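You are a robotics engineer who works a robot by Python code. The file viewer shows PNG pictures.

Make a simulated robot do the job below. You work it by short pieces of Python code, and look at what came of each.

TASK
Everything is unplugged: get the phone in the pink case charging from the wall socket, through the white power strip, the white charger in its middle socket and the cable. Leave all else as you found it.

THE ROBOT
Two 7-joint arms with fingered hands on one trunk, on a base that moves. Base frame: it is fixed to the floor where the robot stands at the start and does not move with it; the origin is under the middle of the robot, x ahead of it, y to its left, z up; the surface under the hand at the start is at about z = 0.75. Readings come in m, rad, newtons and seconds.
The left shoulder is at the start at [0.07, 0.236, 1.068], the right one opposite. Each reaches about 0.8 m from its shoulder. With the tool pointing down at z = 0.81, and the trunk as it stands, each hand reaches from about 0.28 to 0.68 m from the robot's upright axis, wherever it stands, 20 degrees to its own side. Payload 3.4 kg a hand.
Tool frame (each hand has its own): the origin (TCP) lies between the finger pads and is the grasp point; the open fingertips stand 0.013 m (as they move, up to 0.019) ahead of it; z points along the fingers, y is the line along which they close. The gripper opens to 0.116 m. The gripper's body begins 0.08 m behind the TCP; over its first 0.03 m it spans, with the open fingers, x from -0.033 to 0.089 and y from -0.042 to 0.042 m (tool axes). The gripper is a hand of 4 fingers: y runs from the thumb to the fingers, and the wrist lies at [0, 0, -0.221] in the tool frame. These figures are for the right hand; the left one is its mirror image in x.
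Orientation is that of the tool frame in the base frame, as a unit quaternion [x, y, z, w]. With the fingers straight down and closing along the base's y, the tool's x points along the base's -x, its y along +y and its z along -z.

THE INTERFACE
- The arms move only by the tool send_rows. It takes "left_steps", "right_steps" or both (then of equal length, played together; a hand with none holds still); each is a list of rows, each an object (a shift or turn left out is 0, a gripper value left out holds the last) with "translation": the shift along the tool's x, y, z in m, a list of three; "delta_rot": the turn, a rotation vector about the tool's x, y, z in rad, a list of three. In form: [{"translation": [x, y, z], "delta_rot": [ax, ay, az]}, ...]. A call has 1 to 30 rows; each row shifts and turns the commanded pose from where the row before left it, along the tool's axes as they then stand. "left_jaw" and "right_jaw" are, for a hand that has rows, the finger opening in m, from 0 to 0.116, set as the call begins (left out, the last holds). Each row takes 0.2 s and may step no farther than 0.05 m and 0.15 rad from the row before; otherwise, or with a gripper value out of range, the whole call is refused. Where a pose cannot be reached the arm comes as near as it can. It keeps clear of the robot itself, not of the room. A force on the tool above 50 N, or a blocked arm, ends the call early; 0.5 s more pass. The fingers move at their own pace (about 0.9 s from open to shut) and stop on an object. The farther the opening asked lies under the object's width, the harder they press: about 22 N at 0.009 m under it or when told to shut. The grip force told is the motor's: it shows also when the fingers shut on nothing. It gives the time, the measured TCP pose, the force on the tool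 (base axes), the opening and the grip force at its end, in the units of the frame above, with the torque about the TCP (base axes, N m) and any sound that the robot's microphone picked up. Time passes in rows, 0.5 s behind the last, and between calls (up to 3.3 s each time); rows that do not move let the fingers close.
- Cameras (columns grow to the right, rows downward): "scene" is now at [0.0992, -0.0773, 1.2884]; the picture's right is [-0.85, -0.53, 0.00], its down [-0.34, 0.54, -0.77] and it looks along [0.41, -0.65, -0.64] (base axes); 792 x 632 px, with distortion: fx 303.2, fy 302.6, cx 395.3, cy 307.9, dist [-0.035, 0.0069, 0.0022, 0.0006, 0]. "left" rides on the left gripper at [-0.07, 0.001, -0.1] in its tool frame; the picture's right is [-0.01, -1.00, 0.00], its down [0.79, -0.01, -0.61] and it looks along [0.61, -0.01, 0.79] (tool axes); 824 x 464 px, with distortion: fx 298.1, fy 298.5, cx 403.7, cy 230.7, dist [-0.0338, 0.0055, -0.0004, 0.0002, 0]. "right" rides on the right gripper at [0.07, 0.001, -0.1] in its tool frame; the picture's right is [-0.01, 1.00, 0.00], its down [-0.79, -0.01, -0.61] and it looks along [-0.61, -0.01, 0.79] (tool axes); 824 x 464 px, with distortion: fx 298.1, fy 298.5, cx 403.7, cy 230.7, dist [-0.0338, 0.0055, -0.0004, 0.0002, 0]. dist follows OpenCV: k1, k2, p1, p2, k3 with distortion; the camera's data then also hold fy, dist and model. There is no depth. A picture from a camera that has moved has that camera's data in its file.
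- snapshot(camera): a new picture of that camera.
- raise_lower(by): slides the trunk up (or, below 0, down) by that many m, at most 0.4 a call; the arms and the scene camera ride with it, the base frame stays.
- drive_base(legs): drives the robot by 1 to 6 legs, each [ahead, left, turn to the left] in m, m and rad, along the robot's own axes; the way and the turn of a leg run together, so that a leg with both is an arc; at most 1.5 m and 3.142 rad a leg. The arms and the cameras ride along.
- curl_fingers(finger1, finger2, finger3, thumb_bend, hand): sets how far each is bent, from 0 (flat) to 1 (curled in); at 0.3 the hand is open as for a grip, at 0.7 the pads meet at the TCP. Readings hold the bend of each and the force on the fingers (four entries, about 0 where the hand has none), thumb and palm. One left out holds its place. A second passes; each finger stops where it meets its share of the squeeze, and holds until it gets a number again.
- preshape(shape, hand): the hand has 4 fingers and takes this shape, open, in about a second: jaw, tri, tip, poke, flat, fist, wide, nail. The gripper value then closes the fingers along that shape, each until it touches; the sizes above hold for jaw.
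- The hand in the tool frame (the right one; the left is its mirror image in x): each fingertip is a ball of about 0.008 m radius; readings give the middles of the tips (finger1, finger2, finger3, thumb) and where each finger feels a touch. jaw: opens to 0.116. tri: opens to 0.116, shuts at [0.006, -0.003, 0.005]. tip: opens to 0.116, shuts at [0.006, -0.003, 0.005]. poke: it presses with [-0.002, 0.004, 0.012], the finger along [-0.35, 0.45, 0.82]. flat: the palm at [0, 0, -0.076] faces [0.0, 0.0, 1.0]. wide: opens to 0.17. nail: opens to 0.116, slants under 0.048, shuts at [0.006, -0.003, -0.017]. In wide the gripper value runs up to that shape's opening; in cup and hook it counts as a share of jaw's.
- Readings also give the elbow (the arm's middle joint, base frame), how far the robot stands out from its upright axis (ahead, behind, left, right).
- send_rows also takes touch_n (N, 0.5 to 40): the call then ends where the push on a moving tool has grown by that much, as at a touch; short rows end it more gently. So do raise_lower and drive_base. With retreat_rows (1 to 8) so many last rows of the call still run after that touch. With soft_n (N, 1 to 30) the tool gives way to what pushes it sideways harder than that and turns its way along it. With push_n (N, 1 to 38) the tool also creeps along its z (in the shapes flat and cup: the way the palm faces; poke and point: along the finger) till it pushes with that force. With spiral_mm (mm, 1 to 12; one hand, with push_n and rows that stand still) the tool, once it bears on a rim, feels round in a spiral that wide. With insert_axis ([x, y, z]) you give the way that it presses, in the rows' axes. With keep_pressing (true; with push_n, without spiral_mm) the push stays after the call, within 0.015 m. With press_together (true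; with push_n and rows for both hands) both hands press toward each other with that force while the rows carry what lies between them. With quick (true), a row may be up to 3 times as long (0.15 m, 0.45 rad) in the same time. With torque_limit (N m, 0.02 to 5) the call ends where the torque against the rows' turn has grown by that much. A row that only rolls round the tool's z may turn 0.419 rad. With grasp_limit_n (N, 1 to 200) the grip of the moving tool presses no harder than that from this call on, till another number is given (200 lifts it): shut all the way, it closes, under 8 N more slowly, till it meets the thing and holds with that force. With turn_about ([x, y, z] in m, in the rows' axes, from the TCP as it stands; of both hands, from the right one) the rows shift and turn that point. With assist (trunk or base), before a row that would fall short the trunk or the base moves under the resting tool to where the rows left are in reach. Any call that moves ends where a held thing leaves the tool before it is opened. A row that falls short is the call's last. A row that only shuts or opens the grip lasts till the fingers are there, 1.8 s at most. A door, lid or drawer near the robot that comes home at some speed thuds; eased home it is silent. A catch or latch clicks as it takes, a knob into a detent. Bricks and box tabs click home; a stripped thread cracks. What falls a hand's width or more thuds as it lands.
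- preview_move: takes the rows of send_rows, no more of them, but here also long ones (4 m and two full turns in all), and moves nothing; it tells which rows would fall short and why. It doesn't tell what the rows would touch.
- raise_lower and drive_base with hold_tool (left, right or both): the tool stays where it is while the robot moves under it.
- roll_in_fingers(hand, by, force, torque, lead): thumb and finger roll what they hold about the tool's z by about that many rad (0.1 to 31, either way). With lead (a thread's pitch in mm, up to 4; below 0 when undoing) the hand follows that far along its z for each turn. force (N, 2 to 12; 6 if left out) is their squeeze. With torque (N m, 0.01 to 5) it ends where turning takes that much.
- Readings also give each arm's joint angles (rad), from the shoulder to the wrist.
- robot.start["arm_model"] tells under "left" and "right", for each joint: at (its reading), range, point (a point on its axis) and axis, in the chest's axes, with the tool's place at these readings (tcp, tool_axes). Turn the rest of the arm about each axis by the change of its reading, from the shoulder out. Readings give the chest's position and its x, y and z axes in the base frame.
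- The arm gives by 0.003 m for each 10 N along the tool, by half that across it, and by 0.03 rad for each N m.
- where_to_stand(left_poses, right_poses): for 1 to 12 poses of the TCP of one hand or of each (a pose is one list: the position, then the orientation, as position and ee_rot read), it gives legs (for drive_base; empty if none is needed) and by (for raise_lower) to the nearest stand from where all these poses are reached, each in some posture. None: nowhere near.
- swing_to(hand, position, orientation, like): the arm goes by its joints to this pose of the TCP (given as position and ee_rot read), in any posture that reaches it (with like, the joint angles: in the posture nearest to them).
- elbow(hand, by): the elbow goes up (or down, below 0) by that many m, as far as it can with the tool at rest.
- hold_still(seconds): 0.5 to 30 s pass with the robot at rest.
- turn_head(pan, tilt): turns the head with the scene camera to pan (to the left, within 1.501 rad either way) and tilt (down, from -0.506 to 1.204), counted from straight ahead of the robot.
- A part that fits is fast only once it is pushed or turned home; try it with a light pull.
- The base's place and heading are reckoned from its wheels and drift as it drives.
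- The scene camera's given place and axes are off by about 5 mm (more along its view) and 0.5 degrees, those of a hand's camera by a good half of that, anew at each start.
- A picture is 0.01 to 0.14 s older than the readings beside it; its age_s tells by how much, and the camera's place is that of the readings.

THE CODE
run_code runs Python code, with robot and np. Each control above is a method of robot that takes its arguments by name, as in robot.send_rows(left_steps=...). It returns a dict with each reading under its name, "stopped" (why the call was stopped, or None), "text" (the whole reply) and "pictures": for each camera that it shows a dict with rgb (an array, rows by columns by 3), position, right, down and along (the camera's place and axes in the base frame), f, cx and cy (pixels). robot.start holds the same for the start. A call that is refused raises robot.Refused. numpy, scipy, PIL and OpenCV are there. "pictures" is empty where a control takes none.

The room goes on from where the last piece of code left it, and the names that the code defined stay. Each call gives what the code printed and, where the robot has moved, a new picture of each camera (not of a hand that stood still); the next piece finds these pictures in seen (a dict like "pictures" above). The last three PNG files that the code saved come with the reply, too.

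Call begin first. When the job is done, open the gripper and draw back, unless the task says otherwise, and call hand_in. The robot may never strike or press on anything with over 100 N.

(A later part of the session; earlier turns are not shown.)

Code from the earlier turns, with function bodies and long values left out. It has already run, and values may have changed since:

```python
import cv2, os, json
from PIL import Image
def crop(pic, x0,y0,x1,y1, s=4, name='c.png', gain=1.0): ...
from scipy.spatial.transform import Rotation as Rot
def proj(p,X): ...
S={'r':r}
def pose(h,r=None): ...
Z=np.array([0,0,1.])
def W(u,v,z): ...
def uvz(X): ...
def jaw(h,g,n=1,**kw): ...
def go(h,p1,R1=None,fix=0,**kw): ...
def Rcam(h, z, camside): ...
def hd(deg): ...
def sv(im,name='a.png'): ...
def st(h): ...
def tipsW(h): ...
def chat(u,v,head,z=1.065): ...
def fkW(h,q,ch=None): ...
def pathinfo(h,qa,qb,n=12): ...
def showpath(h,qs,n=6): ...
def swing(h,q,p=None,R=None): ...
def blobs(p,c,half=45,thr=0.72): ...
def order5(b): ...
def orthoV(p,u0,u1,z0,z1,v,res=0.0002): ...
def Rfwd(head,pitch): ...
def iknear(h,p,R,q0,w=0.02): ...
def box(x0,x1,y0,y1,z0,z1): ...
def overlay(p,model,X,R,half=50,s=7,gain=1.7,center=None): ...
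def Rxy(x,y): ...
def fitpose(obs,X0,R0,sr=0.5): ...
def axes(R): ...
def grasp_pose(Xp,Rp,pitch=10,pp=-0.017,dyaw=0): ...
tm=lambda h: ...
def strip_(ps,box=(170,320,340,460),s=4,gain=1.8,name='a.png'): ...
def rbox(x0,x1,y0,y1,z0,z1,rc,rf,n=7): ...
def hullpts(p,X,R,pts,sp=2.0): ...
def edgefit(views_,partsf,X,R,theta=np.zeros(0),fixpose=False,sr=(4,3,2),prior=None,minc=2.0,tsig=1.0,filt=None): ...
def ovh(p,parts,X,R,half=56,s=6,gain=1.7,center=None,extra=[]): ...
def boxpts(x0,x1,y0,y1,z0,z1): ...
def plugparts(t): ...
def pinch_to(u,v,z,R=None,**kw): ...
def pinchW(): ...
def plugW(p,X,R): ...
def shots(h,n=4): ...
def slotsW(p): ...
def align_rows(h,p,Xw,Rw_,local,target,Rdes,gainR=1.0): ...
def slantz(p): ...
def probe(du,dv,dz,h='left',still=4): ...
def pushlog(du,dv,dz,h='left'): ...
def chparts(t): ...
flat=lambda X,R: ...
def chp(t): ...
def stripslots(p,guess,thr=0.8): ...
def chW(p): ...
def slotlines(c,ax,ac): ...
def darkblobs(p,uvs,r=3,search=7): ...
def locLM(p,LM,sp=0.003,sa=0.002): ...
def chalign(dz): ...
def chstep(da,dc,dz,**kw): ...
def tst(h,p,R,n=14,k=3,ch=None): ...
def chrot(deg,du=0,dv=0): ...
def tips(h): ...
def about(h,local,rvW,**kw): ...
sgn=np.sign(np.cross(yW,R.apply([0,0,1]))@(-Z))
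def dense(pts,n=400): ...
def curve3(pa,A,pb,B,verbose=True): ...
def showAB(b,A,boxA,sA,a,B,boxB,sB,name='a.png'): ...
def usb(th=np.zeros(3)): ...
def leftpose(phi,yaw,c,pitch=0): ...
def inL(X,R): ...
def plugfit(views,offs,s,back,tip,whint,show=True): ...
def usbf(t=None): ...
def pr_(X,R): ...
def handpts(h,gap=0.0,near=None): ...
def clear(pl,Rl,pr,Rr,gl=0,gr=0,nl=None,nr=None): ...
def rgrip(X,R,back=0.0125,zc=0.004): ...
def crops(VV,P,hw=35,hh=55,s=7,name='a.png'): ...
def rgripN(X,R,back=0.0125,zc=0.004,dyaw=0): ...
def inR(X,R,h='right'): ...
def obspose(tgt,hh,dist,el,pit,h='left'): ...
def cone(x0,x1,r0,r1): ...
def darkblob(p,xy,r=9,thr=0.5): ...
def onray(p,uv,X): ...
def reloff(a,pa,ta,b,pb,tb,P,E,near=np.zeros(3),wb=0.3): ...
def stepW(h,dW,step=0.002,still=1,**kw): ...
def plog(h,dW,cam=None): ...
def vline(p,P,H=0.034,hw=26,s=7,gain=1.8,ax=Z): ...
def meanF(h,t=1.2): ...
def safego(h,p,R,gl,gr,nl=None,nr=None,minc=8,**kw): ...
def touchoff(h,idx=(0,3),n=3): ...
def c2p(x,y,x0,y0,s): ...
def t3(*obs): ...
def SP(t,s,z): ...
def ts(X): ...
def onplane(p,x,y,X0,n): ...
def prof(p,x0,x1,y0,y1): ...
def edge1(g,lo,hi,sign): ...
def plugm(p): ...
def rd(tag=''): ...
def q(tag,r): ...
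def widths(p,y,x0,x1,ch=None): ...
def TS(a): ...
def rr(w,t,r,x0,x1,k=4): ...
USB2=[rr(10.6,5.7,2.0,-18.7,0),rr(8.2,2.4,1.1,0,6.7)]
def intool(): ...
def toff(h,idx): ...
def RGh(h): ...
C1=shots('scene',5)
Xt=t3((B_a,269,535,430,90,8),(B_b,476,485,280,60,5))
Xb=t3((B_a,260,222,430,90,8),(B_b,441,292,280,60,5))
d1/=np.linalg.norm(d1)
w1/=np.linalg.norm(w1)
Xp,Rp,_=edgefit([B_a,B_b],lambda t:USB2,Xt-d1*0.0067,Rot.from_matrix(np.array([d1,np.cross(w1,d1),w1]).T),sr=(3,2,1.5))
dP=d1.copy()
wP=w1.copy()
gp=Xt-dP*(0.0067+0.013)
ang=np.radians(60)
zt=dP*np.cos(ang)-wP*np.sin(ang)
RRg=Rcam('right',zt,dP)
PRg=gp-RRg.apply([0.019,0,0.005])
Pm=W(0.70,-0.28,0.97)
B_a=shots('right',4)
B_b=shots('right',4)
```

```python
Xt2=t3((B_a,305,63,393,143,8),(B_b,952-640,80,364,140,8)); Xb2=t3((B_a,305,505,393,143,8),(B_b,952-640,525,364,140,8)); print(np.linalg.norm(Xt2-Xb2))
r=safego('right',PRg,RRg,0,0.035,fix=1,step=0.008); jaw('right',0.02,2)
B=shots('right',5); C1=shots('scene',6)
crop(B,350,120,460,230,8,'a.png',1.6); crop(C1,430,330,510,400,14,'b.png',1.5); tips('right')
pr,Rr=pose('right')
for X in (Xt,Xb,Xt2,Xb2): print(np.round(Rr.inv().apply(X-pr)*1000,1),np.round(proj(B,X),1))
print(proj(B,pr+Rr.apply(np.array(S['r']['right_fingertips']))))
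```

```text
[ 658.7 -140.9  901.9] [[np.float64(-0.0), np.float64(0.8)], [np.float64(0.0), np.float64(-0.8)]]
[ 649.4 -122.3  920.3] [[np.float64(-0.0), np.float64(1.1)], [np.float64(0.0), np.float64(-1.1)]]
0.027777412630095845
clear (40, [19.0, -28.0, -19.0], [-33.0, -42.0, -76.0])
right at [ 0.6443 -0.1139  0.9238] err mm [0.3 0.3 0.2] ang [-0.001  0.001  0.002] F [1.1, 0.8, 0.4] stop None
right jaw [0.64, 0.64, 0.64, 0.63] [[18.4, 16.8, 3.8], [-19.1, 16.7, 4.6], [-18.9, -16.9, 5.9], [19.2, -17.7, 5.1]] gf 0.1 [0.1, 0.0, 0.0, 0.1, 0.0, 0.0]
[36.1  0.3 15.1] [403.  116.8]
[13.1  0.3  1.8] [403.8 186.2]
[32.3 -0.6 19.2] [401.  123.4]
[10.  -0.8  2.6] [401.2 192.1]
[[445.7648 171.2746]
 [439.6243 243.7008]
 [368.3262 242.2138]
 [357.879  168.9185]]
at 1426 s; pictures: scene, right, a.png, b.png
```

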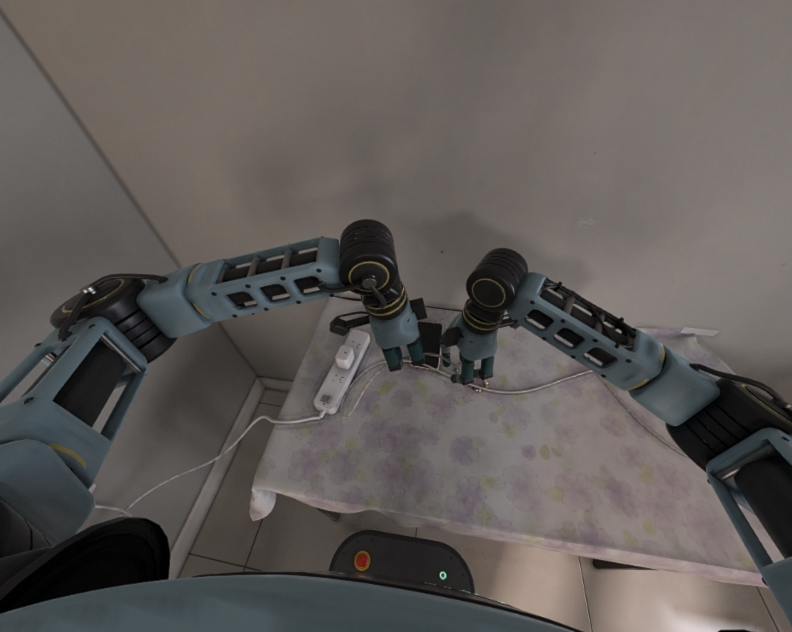

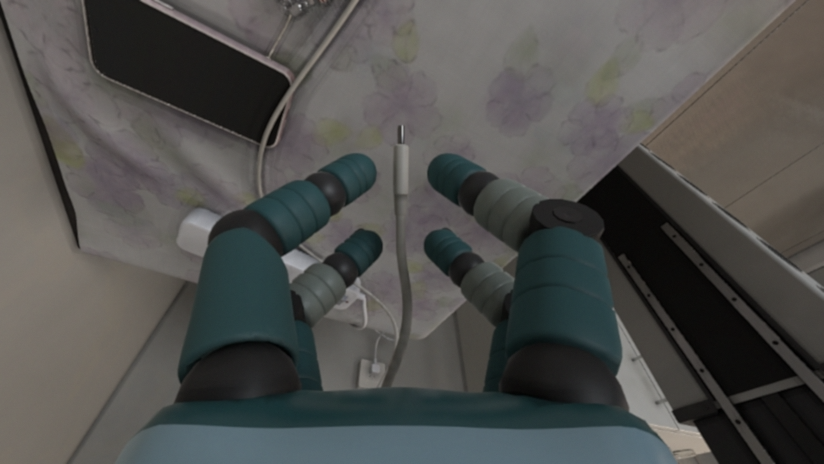

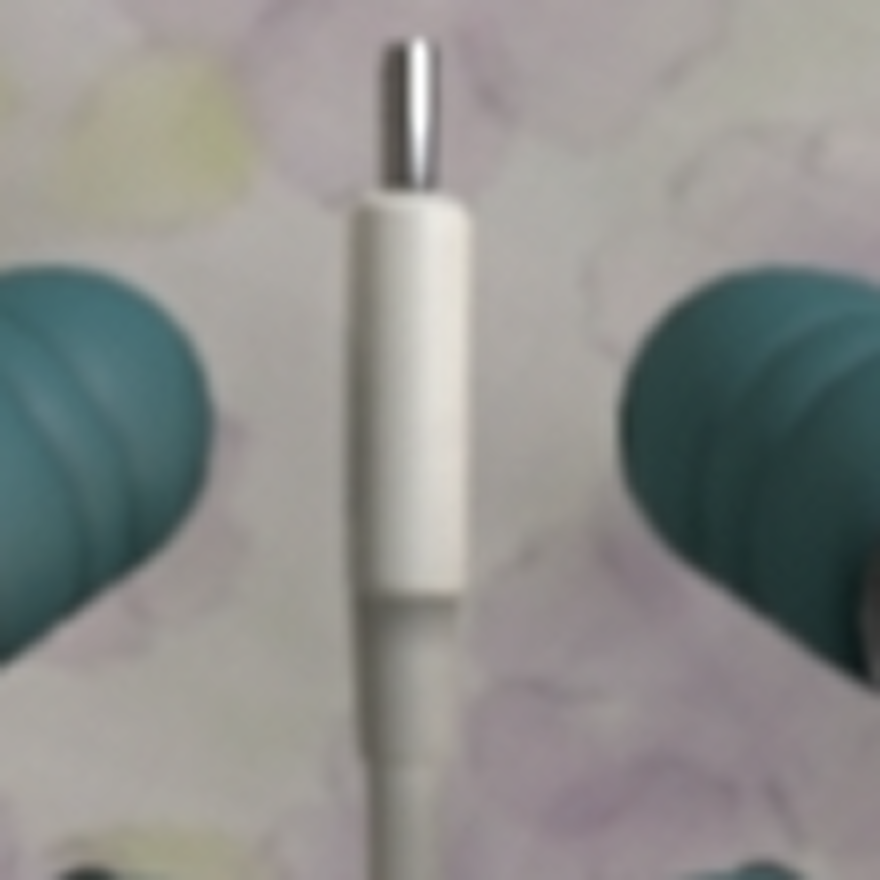

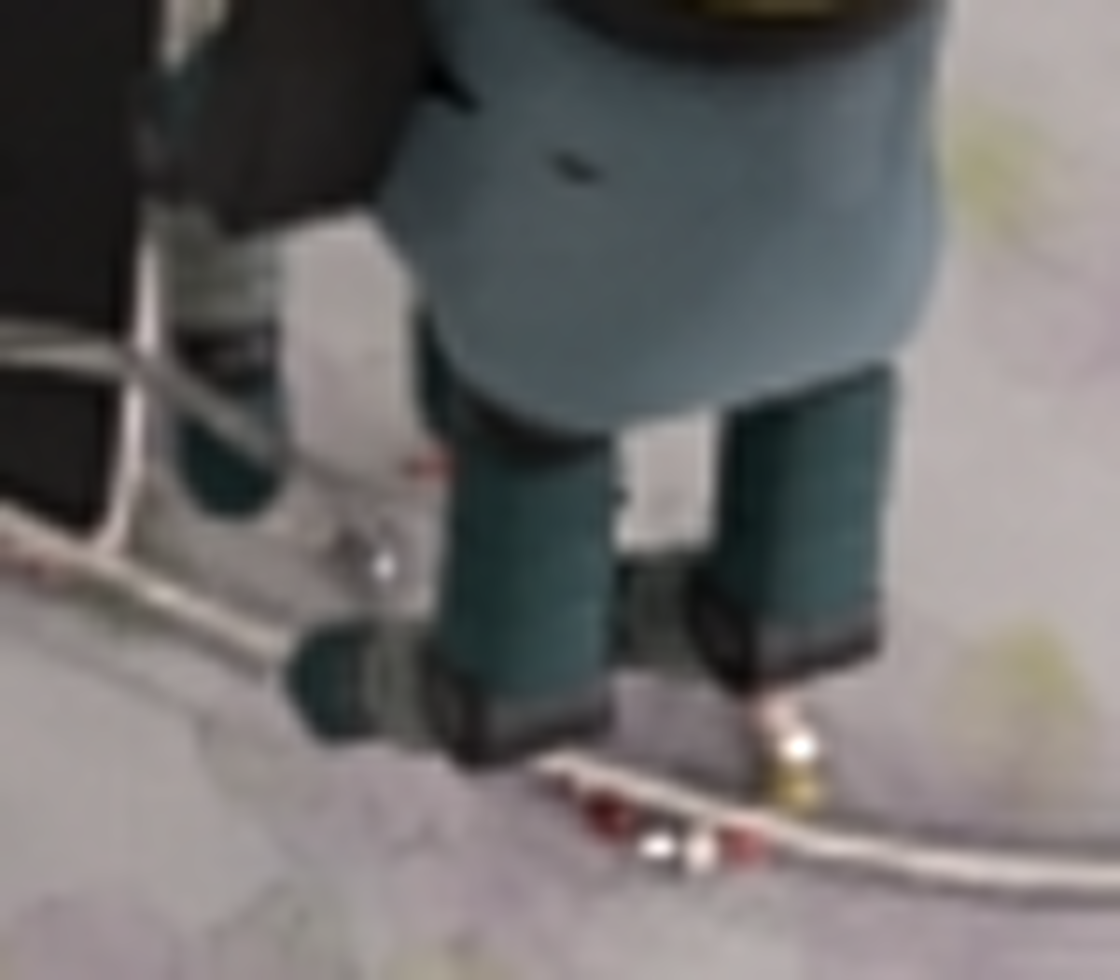

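```python
r=stepW('right',-dP*0.002,step=0.001)
r=jaw('right',0.0,6,grasp_limit_n=5); tips('right'); print(toff('right',range(4))); B0=shots('right',3)
ff=S['r']['right_finger forces']
if ff[0]>0.5 and ff[4]>0.5:
    r=jaw('right',0.0,3,grasp_limit_n=200); tips('right'); print(toff('right',range(4)))
B=shots('right',4); st('right')
strip_([B0,B],box=(105,270,350,455),s=6,gain=1.6)
```

```text
right jaw [0.7, 0.71, 0.71, 0.7] [[19.3, 8.3, 4.8], [-19.0, 5.6, 4.7], [-18.8, -6.1, 4.3], [19.2, -6.8, 5.3]] gf 5.2 [5.0, 0.0, 0.0, 0.0, 5.0, 0.1]
[[-0.2, -2.3, 0.4], None, None, [-0.2, 7.0, -0.3]]
right jaw [0.7, 0.72, 0.72, 0.71] [[18.9, 6.7, 4.5], [-19.2, 5.5, 3.6], [-18.7, -5.0, 4.1], [18.6, -3.9, 2.7]] gf 21.9 [19.9, 0.0, 0.1, 0.0, 19.8, 0.0]
[[0.8, -0.6, 0.1], None, None, [0.4, 4.1, 1.9]]
right uvz=[ 643.5 -112.8  925.2] F=[ 0.1 -0.3 -0. ] T=[ 0.01 -0.03  0.  ] gap=0.0 gf=21.9 ff=[19.9, 0.0, 0.1, 0.0, 19.8, 0.0] stop=None
     right_touch : [[0.0197, 0.0061, 0.0046], None, None, [0.019, 0.0002, 0.0046]]
     stops so far : 1, the hardest at 53 N
at 1431 s; pictures: scene, right, a.png
```

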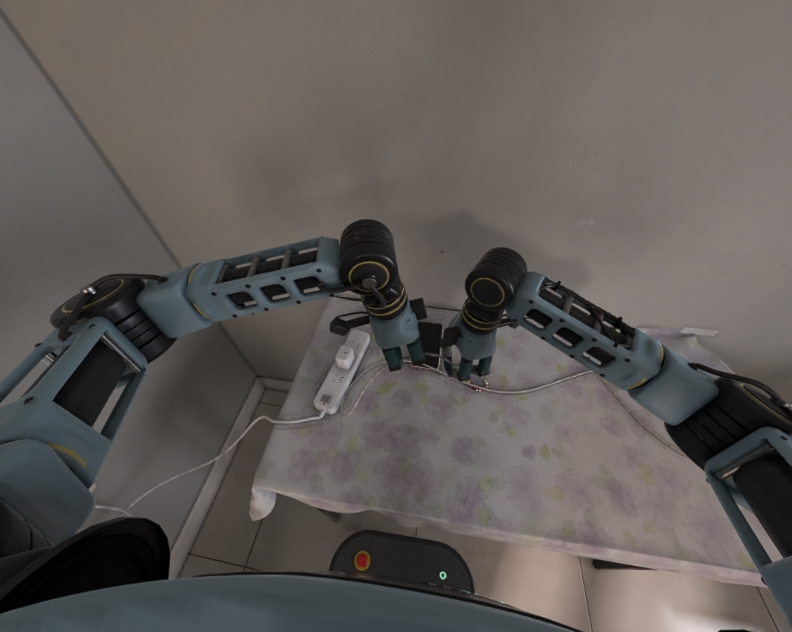

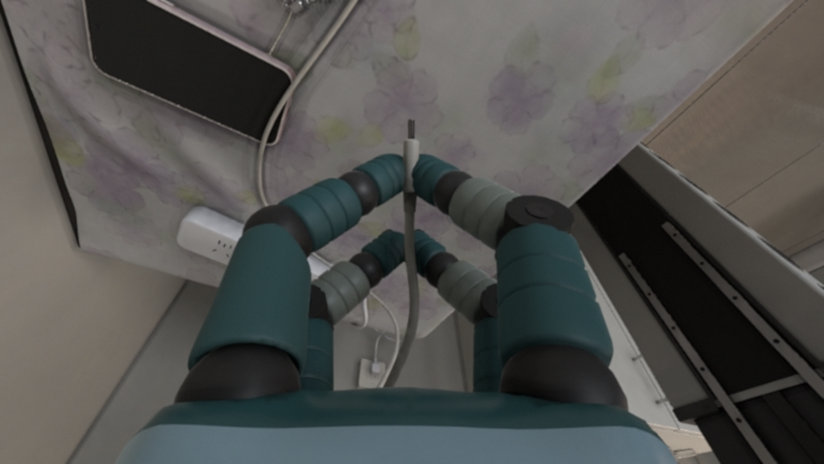

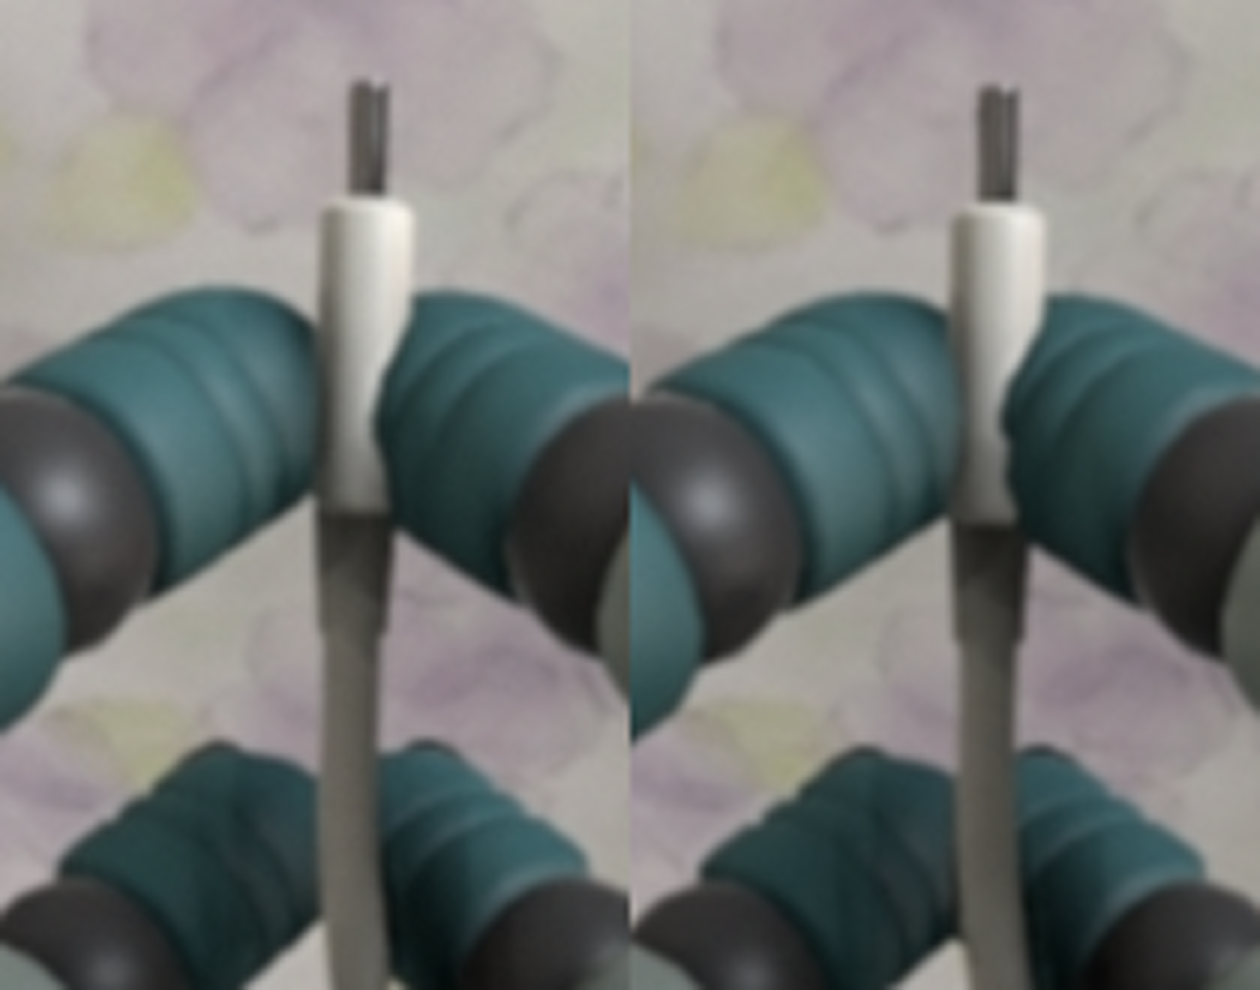

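```python
r=jaw('left',0.05,4)
pl,Rl=pose('left')
r=stepW('left',Rl.apply([0,0,-0.05]),step=0.012)
r=go('left',W(0.62,0.12,1.08),Rcam('left',hd(-70)*np.cos(np.radians(70))-Z*np.sin(np.radians(70)),hd(110)))
ax=hd(-10); ac=hd(80); port=W(0.7039,0.1343,0.8226)
PO,RO=obspose(port+0.008*Z,-10,0.19,14,42); print(np.round(uvz(PO),3)); tst('left',PO,RO,n=8,k=3)
r=go('left',W(0.60,0.20,1.02),RO,jaw=0.116); print(S['r']['left_joint angles'])
```

```text
left at [0.6196 0.1183 1.0795] err mm [-0.4 -1.7 -0.5] ang [-0.     0.001 -0.002] F [-0.1, -0.3, 0.9] stop None
[0.647 0.142 0.86 ]
    [(0.26, [1.3, 1.1, -2.1, 2.3, -0.1, -1.0, 0.2], [0.41, 0.42, 1.17])]
UNREACH left hand would fall short: row 7, 8, 9, 10, 11, 12 (row 7: joint 4 at its end (1 is at the shoulder); short by 0.006 m and 0.07 rad; the last pose is in reach with the trunk moved by 0.15 m; with assist the robot looks for a place from which the rows are in reach)
Traceback (most recent call last):
  File "code278", line 7, in <module>
    r=go('left',W(0.60,0.20,1.02),RO,jaw=0.116); print(S['r']['left_joint angles'])
  File "code17", line 10, in go
    if not reach(h,p1,R1): raise RuntimeError('unreachable')
                           ^^^^^^^^^^^^^^^^^^^^^^^^^^^^^^^^^
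RuntimeError: unreachable
at 1437 s; pictures: scene, left
```

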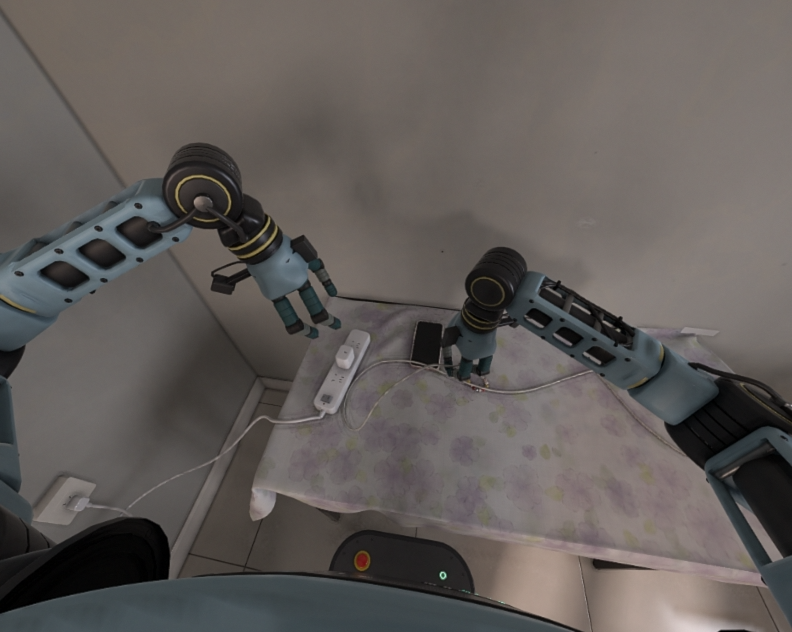

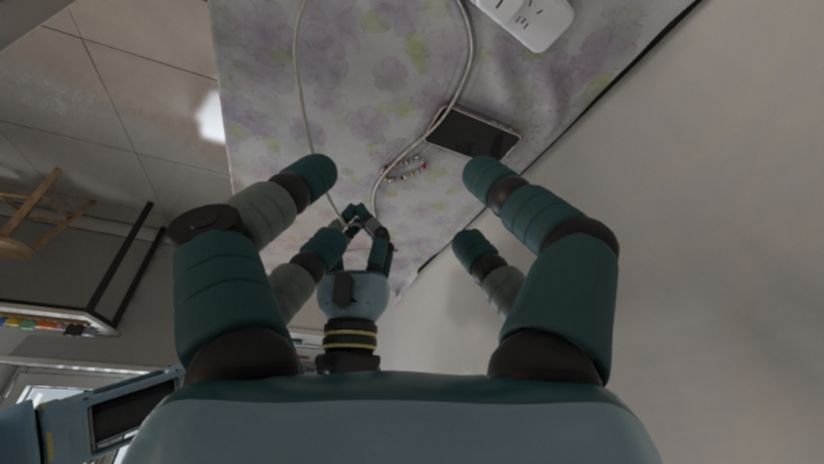

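```python
r=go('left',W(0.66,0.33,1.08),pose('left')[1],jaw=0.116)
TIP=np.array([0.0361,0.003,0.0149])
def Rins(h,p): return Rcam('right',hd(h)*np.cos(np.radians(p))-Z*np.sin(np.radians(p)),-Z)
r=go('right',W(0.68,-0.04,0.95),Rins(100,60),step=0.015,astep=0.07)
RI=Rins(80,30)
r=go('right',port+0.06*Z-ac*0.02-RI.apply(TIP),RI,step=0.015,astep=0.07); print(S['r']['right_joint angles'])
C1=shots('scene',3); sv(np.clip(cv2.resize(C1['rgb'][250:480,230:530],None,fx=4,fy=4,interpolation=cv2.INTER_CUBIC)*1.4,0,255).astype(np.uint8),'a.png')
```

```text
left at [0.6586 0.3313 1.0807] err mm [-1.4  1.3  0.7] ang [-0.002  0.003 -0.003] F [-0.1, 0.0, -0.4] stop None
right at [ 0.6784 -0.0416  0.9494] err mm [-1.6 -1.6 -0.6] ang [0.007 0.004 0.001] F [-0.6, -0.7, 0.6] stop None
right at [0.7032 0.1179 0.923 ] err mm [-1.1 -1.2  1.7] ang [-0.003 -0.005  0.002] F [0.1, 0.6, 0.2] stop None
[0.651, 0.096, -0.892, 1.353, 1.215, -0.85, -2.342]
at 1446 s; pictures: scene, right, left, a.png
```

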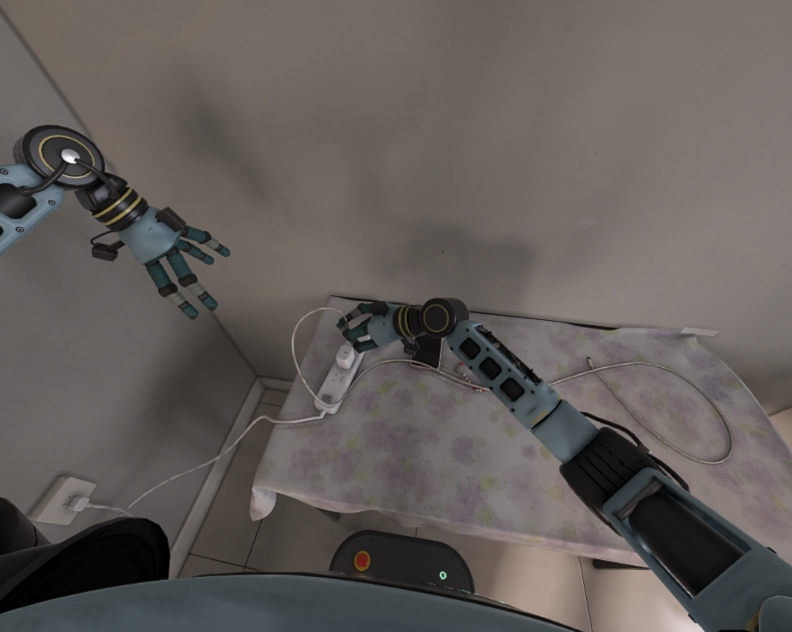

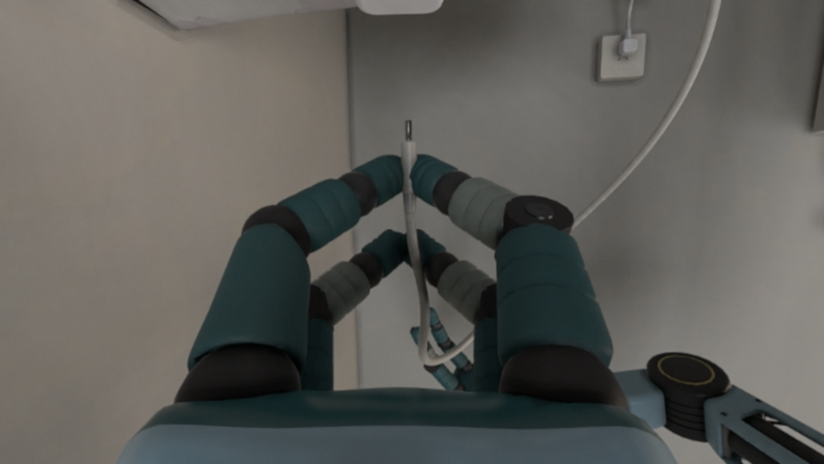

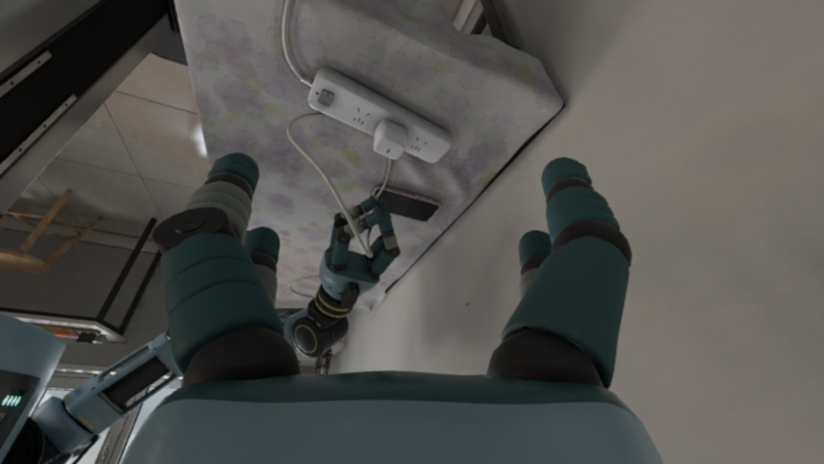

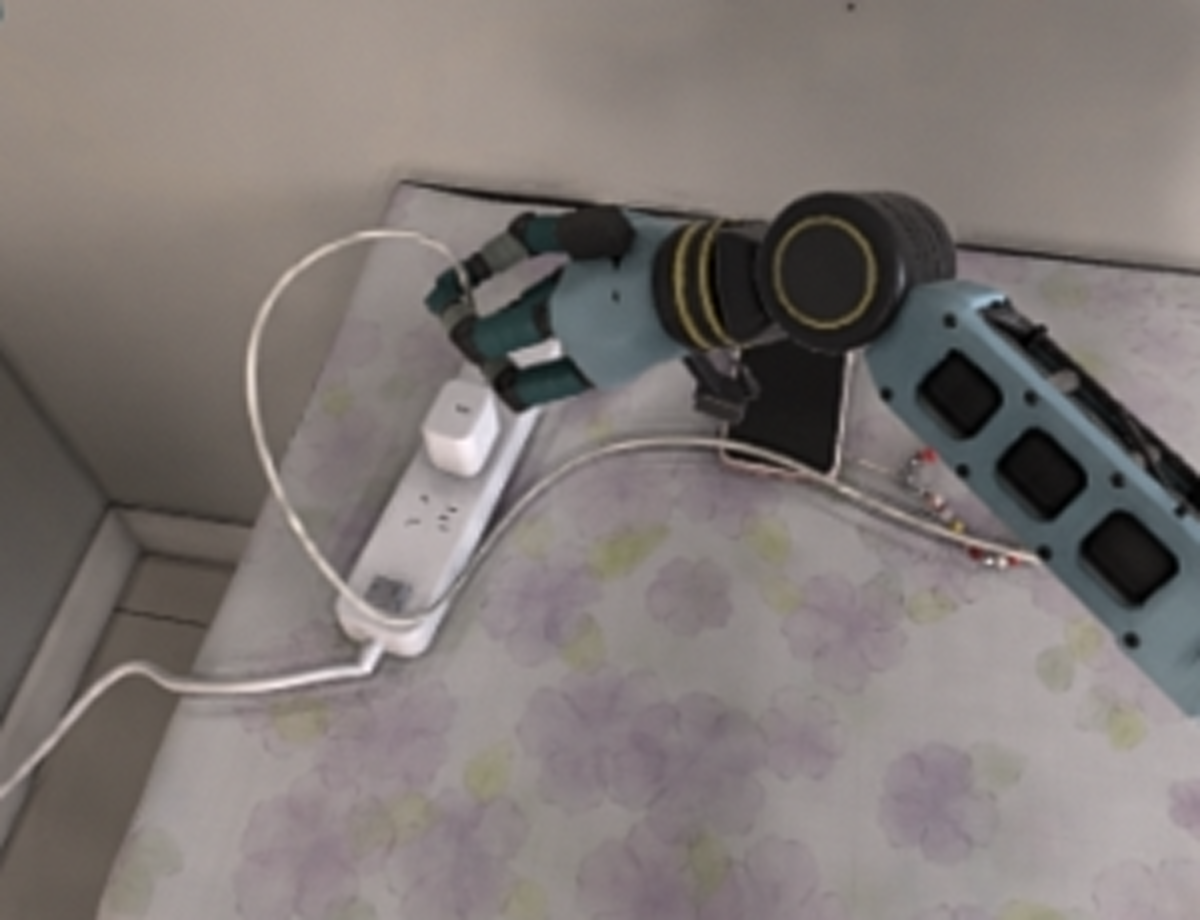

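```python
PO,RO=obspose(port+0.008*Z,-48,0.27,13,35); print(np.round(uvz(PO),3)); tst('left',PO,RO,n=8,k=2)
r=go('left',PO+W(-0.02,0.05,0.10),RO,jaw=0.05)
r=go('left',PO,RO,step=0.015); print(S['r']['left_joint angles'])
r=go('right',port+0.03*Z-RI.apply(TIP),RI,step=0.01,fix=1); B_a=shots('right',4); A_a=shots('left',4)
r=go('right',port+0.010*Z-RI.apply(TIP),RI,step=0.005,fix=1); B=shots('right',4); A=shots('left',4)
OFF=crops([A,B],port+0.012*Z,40,50,8)
```

```text
[0.612 0.233 0.89 ]
    [(0.45, [-0.5, 0.6, 0.4, 2.1, -1.7, 1.0, 0.5], [0.19, 0.36, 1.02]), (0.45, [-0.7, 0.9, 0.3, 2.1, -1.5, 0.7, 0.5], [0.2, 0.41, 1.08])]
left at [0.5935 0.2814 0.9901] err mm [ 1.1 -1.8  0.1] ang [ 0.004 -0.004  0.001] F [0.6, -0.7, -0.7] stop None
left at [0.6115 0.2323 0.8874] err mm [-0.9 -0.9 -2.6] ang [0.006 0.002 0.004] F [0.2, 0.0, -0.4] stop None
[1.157, 1.649, -1.906, 2.059, -0.243, 0.244, -0.325]
right at [0.7079 0.1384 0.8919] err mm [ 0.1 -0.5  0.6] ang [-0.003  0.006  0.001] F [0.5, -0.1, -0.1] stop None
right at [0.7083 0.1381 0.8705] err mm [ 0.5 -0.8 -0.8] ang [ 0.001  0.    -0.008] F [0.2, 0.5, 0.1] stop None
[(367, 105), (368, 75)] panel 640
at 1455 s; pictures: scene, right, left, a.png
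```

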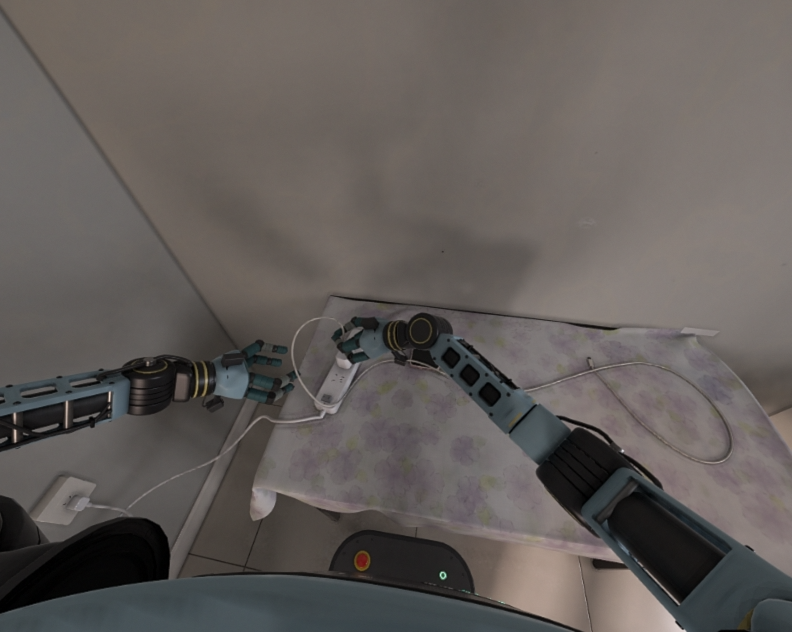

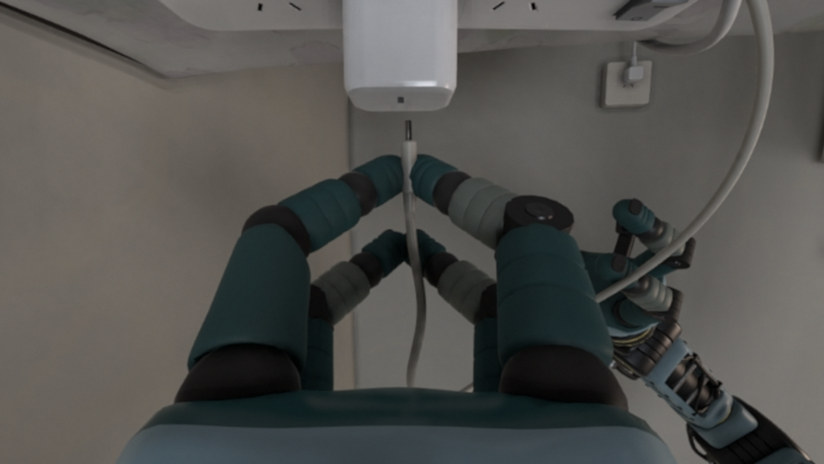

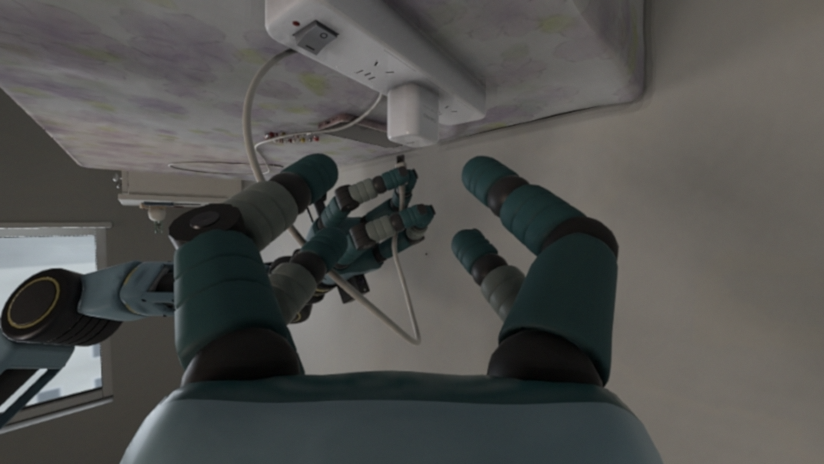

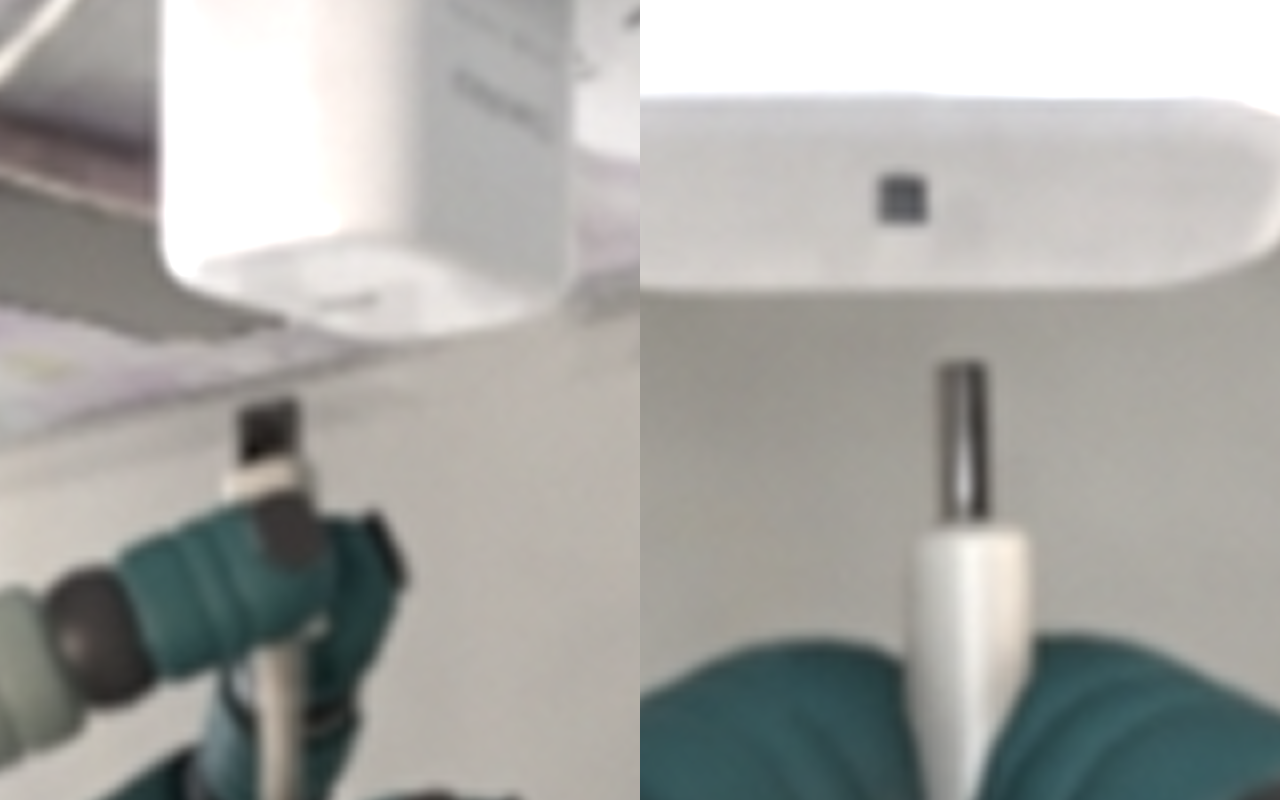

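```python
A=shots('left',4); B=shots('right',4)
OFF=crops([A,B],port+Z*0.008,40,45,8)
sv(np.clip(A['rgb']*1.3,0,255).astype(np.uint8),'b.png'); sv(np.clip(B['rgb']*1.3,0,255).astype(np.uint8),'c.png')
st('right'); st('left')
```

```text
[(367, 106), (368, 69)] panel 640
right uvz=[708.3 138.1 870.5] F=[0.1 0.5 0.1] T=[ 0.02 -0.04 -0.01] gap=0.0 gf=21.7 ff=[20.8, 0.0, 0.0, 0.0, 20.7, 0.0] stop=None
     right_touch : [[0.019, 0.0054, 0.0034], None, None, [0.0191, -0.0001, 0.0042]]
     stops so far : 1, the hardest at 53 N
left uvz=[611.3 232.4 887.3] F=[-0.4 -0.  -0.2] T=[-0.02 -0.01 -0.02] gap=0.05 gf=0.0 ff=[0.0, 0.0, 0.0, 0.1, 0.0, 0.0] stop=None
     stops so far : 1, the hardest at 53 N
at 1455 s; pictures: a.png, b.png, c.png
```

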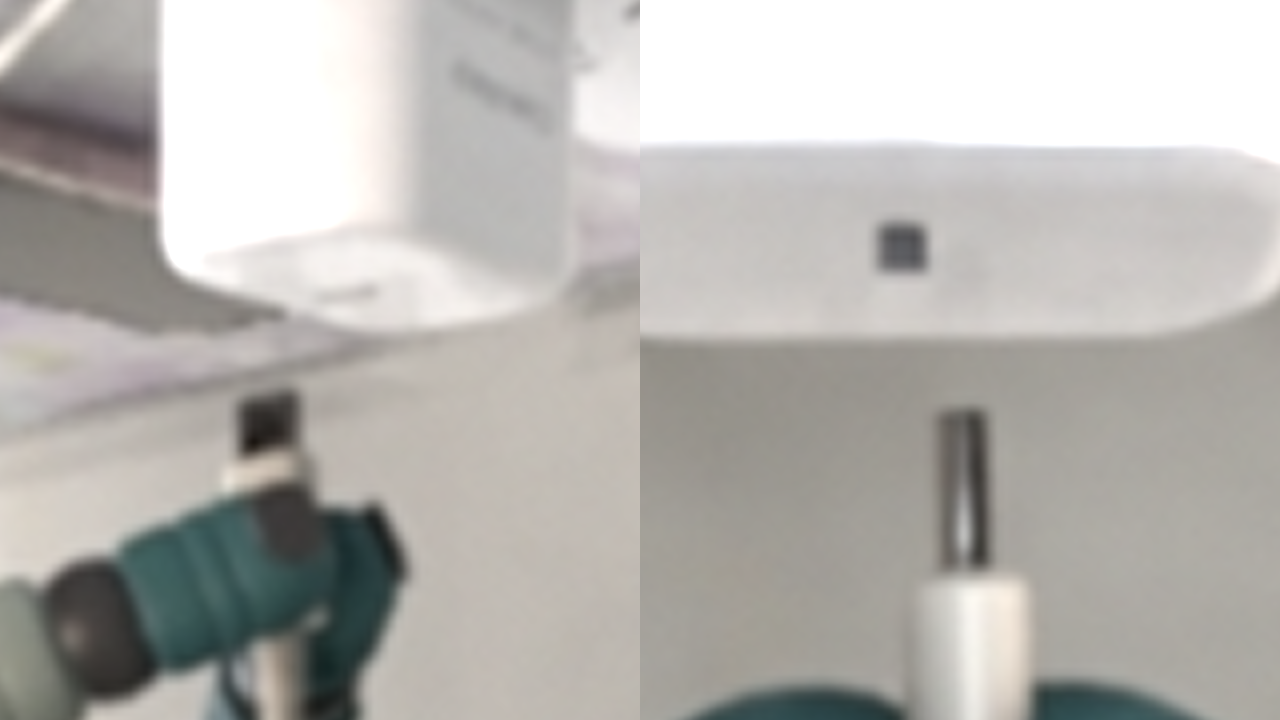

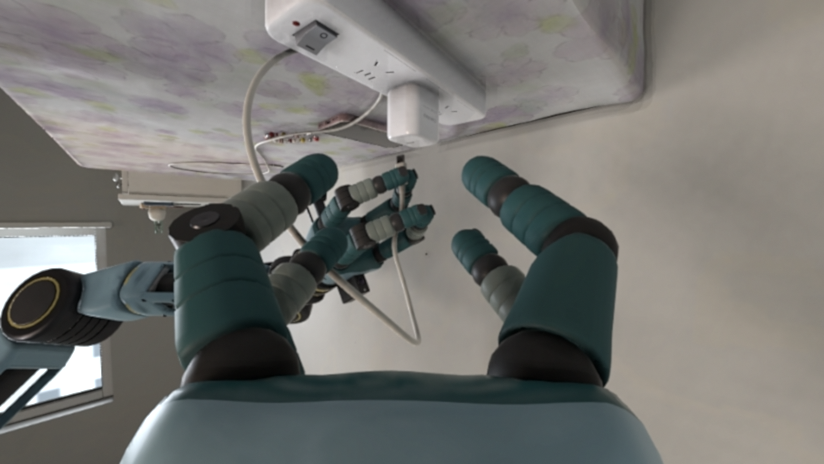

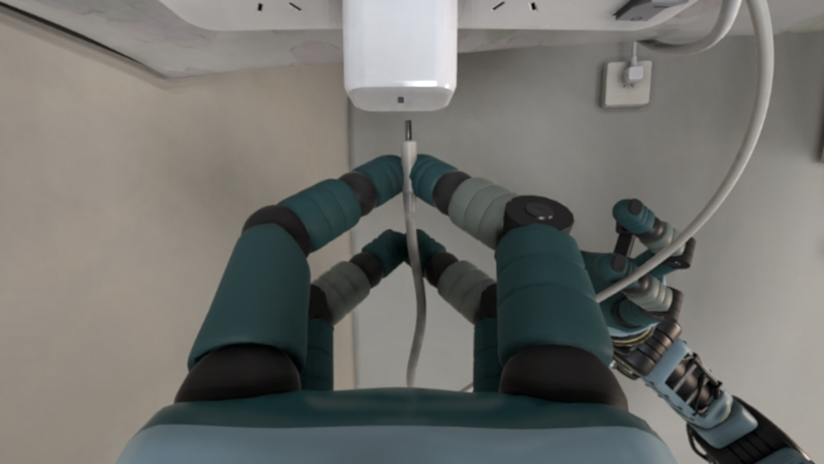

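```python
oa=OFF[0]+(8,); ob=OFF[1]+(8,)
Pt=t3((A,269,396)+oa,(B,323,412)+ob)
Pp=t3((A,347,294)+oa,(B,263,246)+ob)
Pb=t3((A,267,452)+oa,(B,328,572)+ob)
d=Pp-Pt; print('ax,ac,z',d@ax*1000,d@ac*1000,d[2]*1000)
d=Pt-Pb; print('axis ax,ac,z',d@ax*1000,d@ac*1000,d[2]*1000)
p,R=pose('right'); print('TIP tool',R.inv().apply(Pt-p))
print('camA',uvz(A['position']),'camB',uvz(B['position']))
# overlay vertical lines
def ov(VV,OFF,s,pts,name='a.png',hw=40,hh=45):
    im=np.array(Image.open(name)).copy()
    for i,(v,o) in enumerate(zip(VV,OFF)):
        for P0,P1,c in pts:
            q=[( (np.array(proj(v,P))-o+0.5)*s-0.5+[i*2*hw*s,0]) for P in (P0,P1)]
            cv2.line(im,tuple(np.round(q[0]).astype(int).tolist()),tuple(np.round(q[1]).astype(int).tolist()),c,1)
    sv(im,name)
ov([A,B],OFF,8,[(Pt-Z*0.01,Pt+Z*0.04,(255,0,0)),(Pp-ac*0.00415,Pp+ac*0.00415,(0,200,0)),(Pt-ac*0.004,Pt+ac*0.004,(0,200,0))])
```

```text
[702.6 126.9 833.7] [[np.float64(0.3), np.float64(0.7)], [np.float64(0.7), np.float64(-1.7)]]
[706.8 135.3 823.5] [[np.float64(0.5), np.float64(1.0)], [np.float64(1.1), np.float64(-2.4)]]
[702.3 127.1 840.3] [[np.float64(0.4), np.float64(1.1)], [np.float64(1.0), np.float64(-2.7)]]
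ax,ac,z 2.63951827413046 8.942844540831246 -10.182357882586924
axis ax,ac,z 0.3220145990942256 -0.14860713937850237 -6.624820545700683
TIP tool [0.0378 0.0039 0.008 ]
camA [0.5254 0.3269 0.889 ] camB [0.6845 0.0175 0.8602]
at 1455 s; pictures: a.png
```

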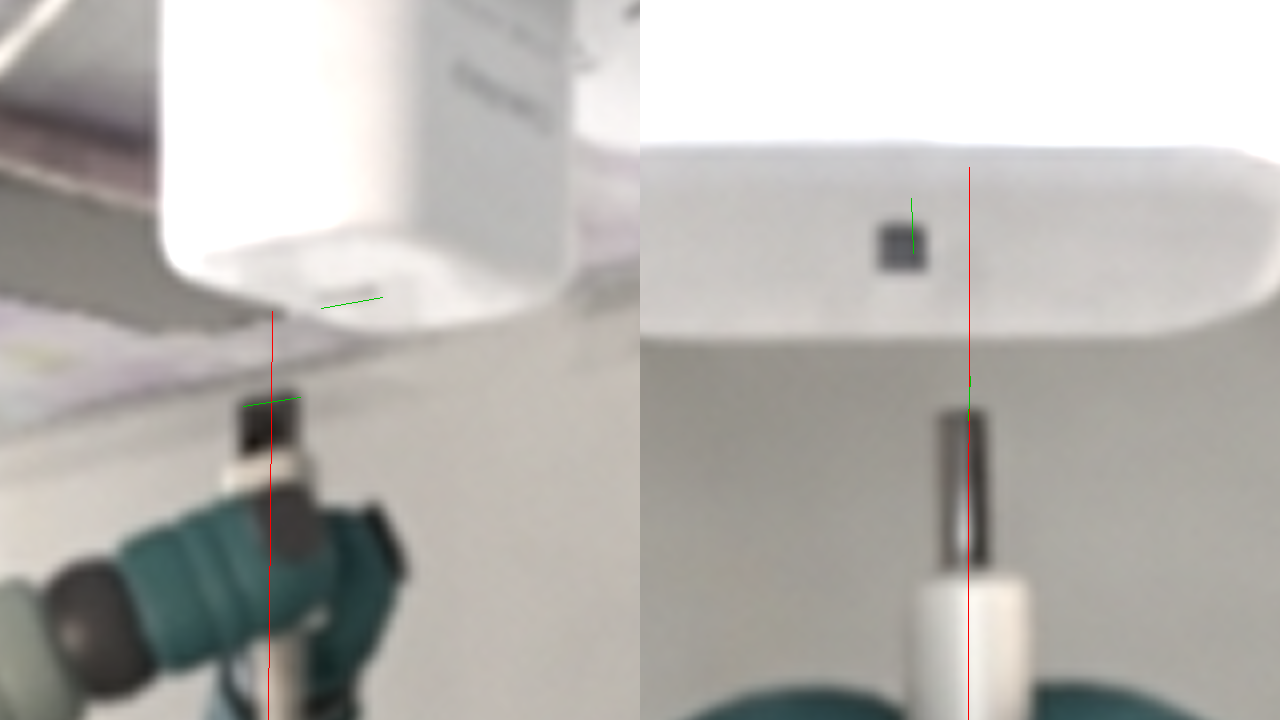

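```python
p,R=pose('right'); ft=p+R.apply(np.array(S['r']['right_fingertips']))
tc=[p+R.apply(t) for t in S['r']['right_touch'] if t is not None]
OFF=crops([A,B],Pt+Z*0.02,45,55,7)
im=np.array(Image.open('a.png')).copy()
for i,(v,o) in enumerate(zip([A,B],OFF)):
    f=lambda P: tuple(np.round((np.array(proj(v,P))-o+0.5)*7-0.5+[i*630,0]).astype(int).tolist())
    for P in ft:
        dep=(P-v['position'])@np.array(v['along'])
        cv2.circle(im,f(P),int(298*0.008/dep*7),(255,255,0),1); cv2.circle(im,f(P),3,(255,255,0),-1)
    for P in tc: cv2.circle(im,f(P),3,(255,0,0),-1)
    cv2.line(im,f(Pt),f(Pt+Z*0.04),(255,0,0),1)
sv(im); print(tipsW('right'))
```

```text
[(355, 123), (363, 119)] panel 630
[[700.9 133.7 851.8]
 [704.9 151.6 885.3]
 [715.3 150.  884.7]
 [711.6 131.1 852.4]]
at 1455 s; pictures: a.png
```

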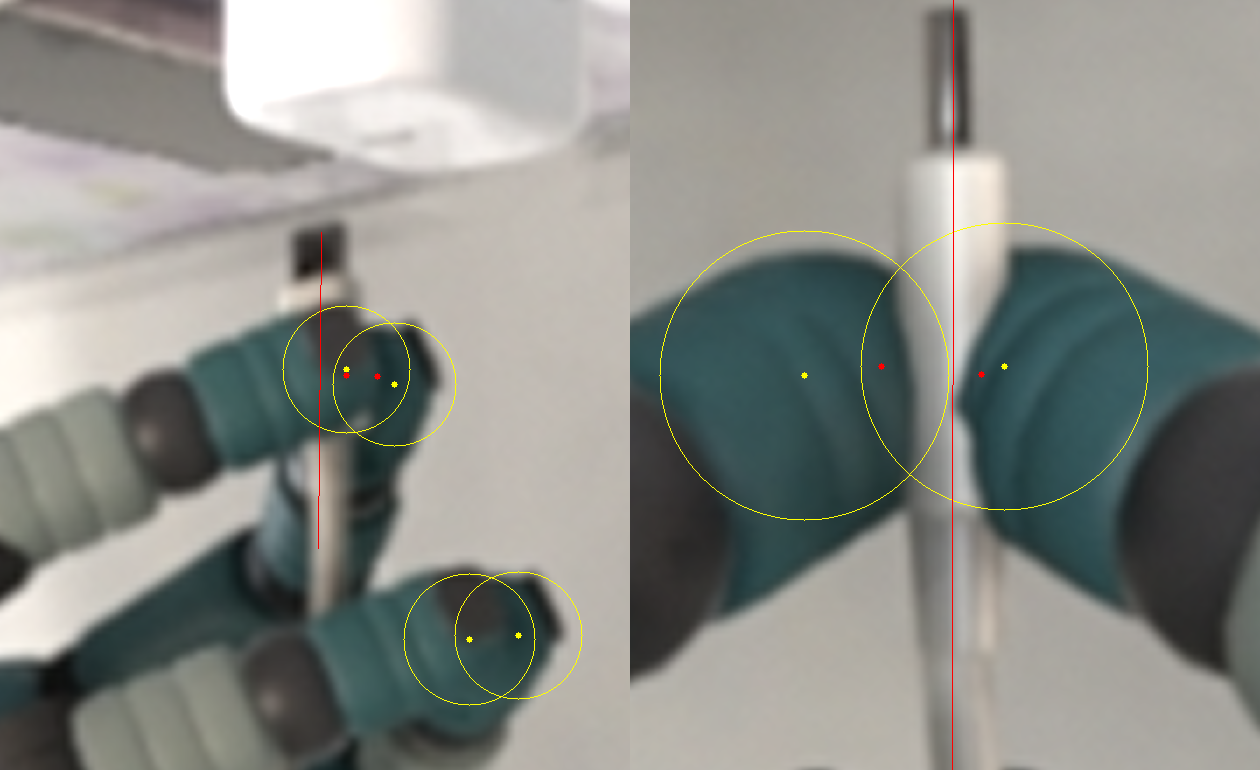

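```python
d=Pp-Pt
r=stepW('right',np.array([d[0],d[1],0]),step=0.003,still=1)
r=stepW('right',-Z*0.007,step=0.002,still=2,touch_n=3)
st('right')
A=shots('left',4); B=shots('right',4)
OFF=crops([A,B],Pp+Z*0.006,30,35,10)
```

```text
right uvz=[710.3 147.  862.7] F=[ 0.1 -0.2 -0. ] T=[ 0.03 -0.03  0.02] gap=0.0 gf=21.8 ff=[20.8, 0.0, 0.1, 0.1, 20.7, 0.1] stop=None
     right_touch : [[0.0189, 0.0052, 0.0038], None, None, [0.0185, 0.0006, 0.0035]]
     stops so far : 1, the hardest at 53 N
[(380, 115), (376, 91)] panel 600
at 1458 s; pictures: scene, right, a.png
```

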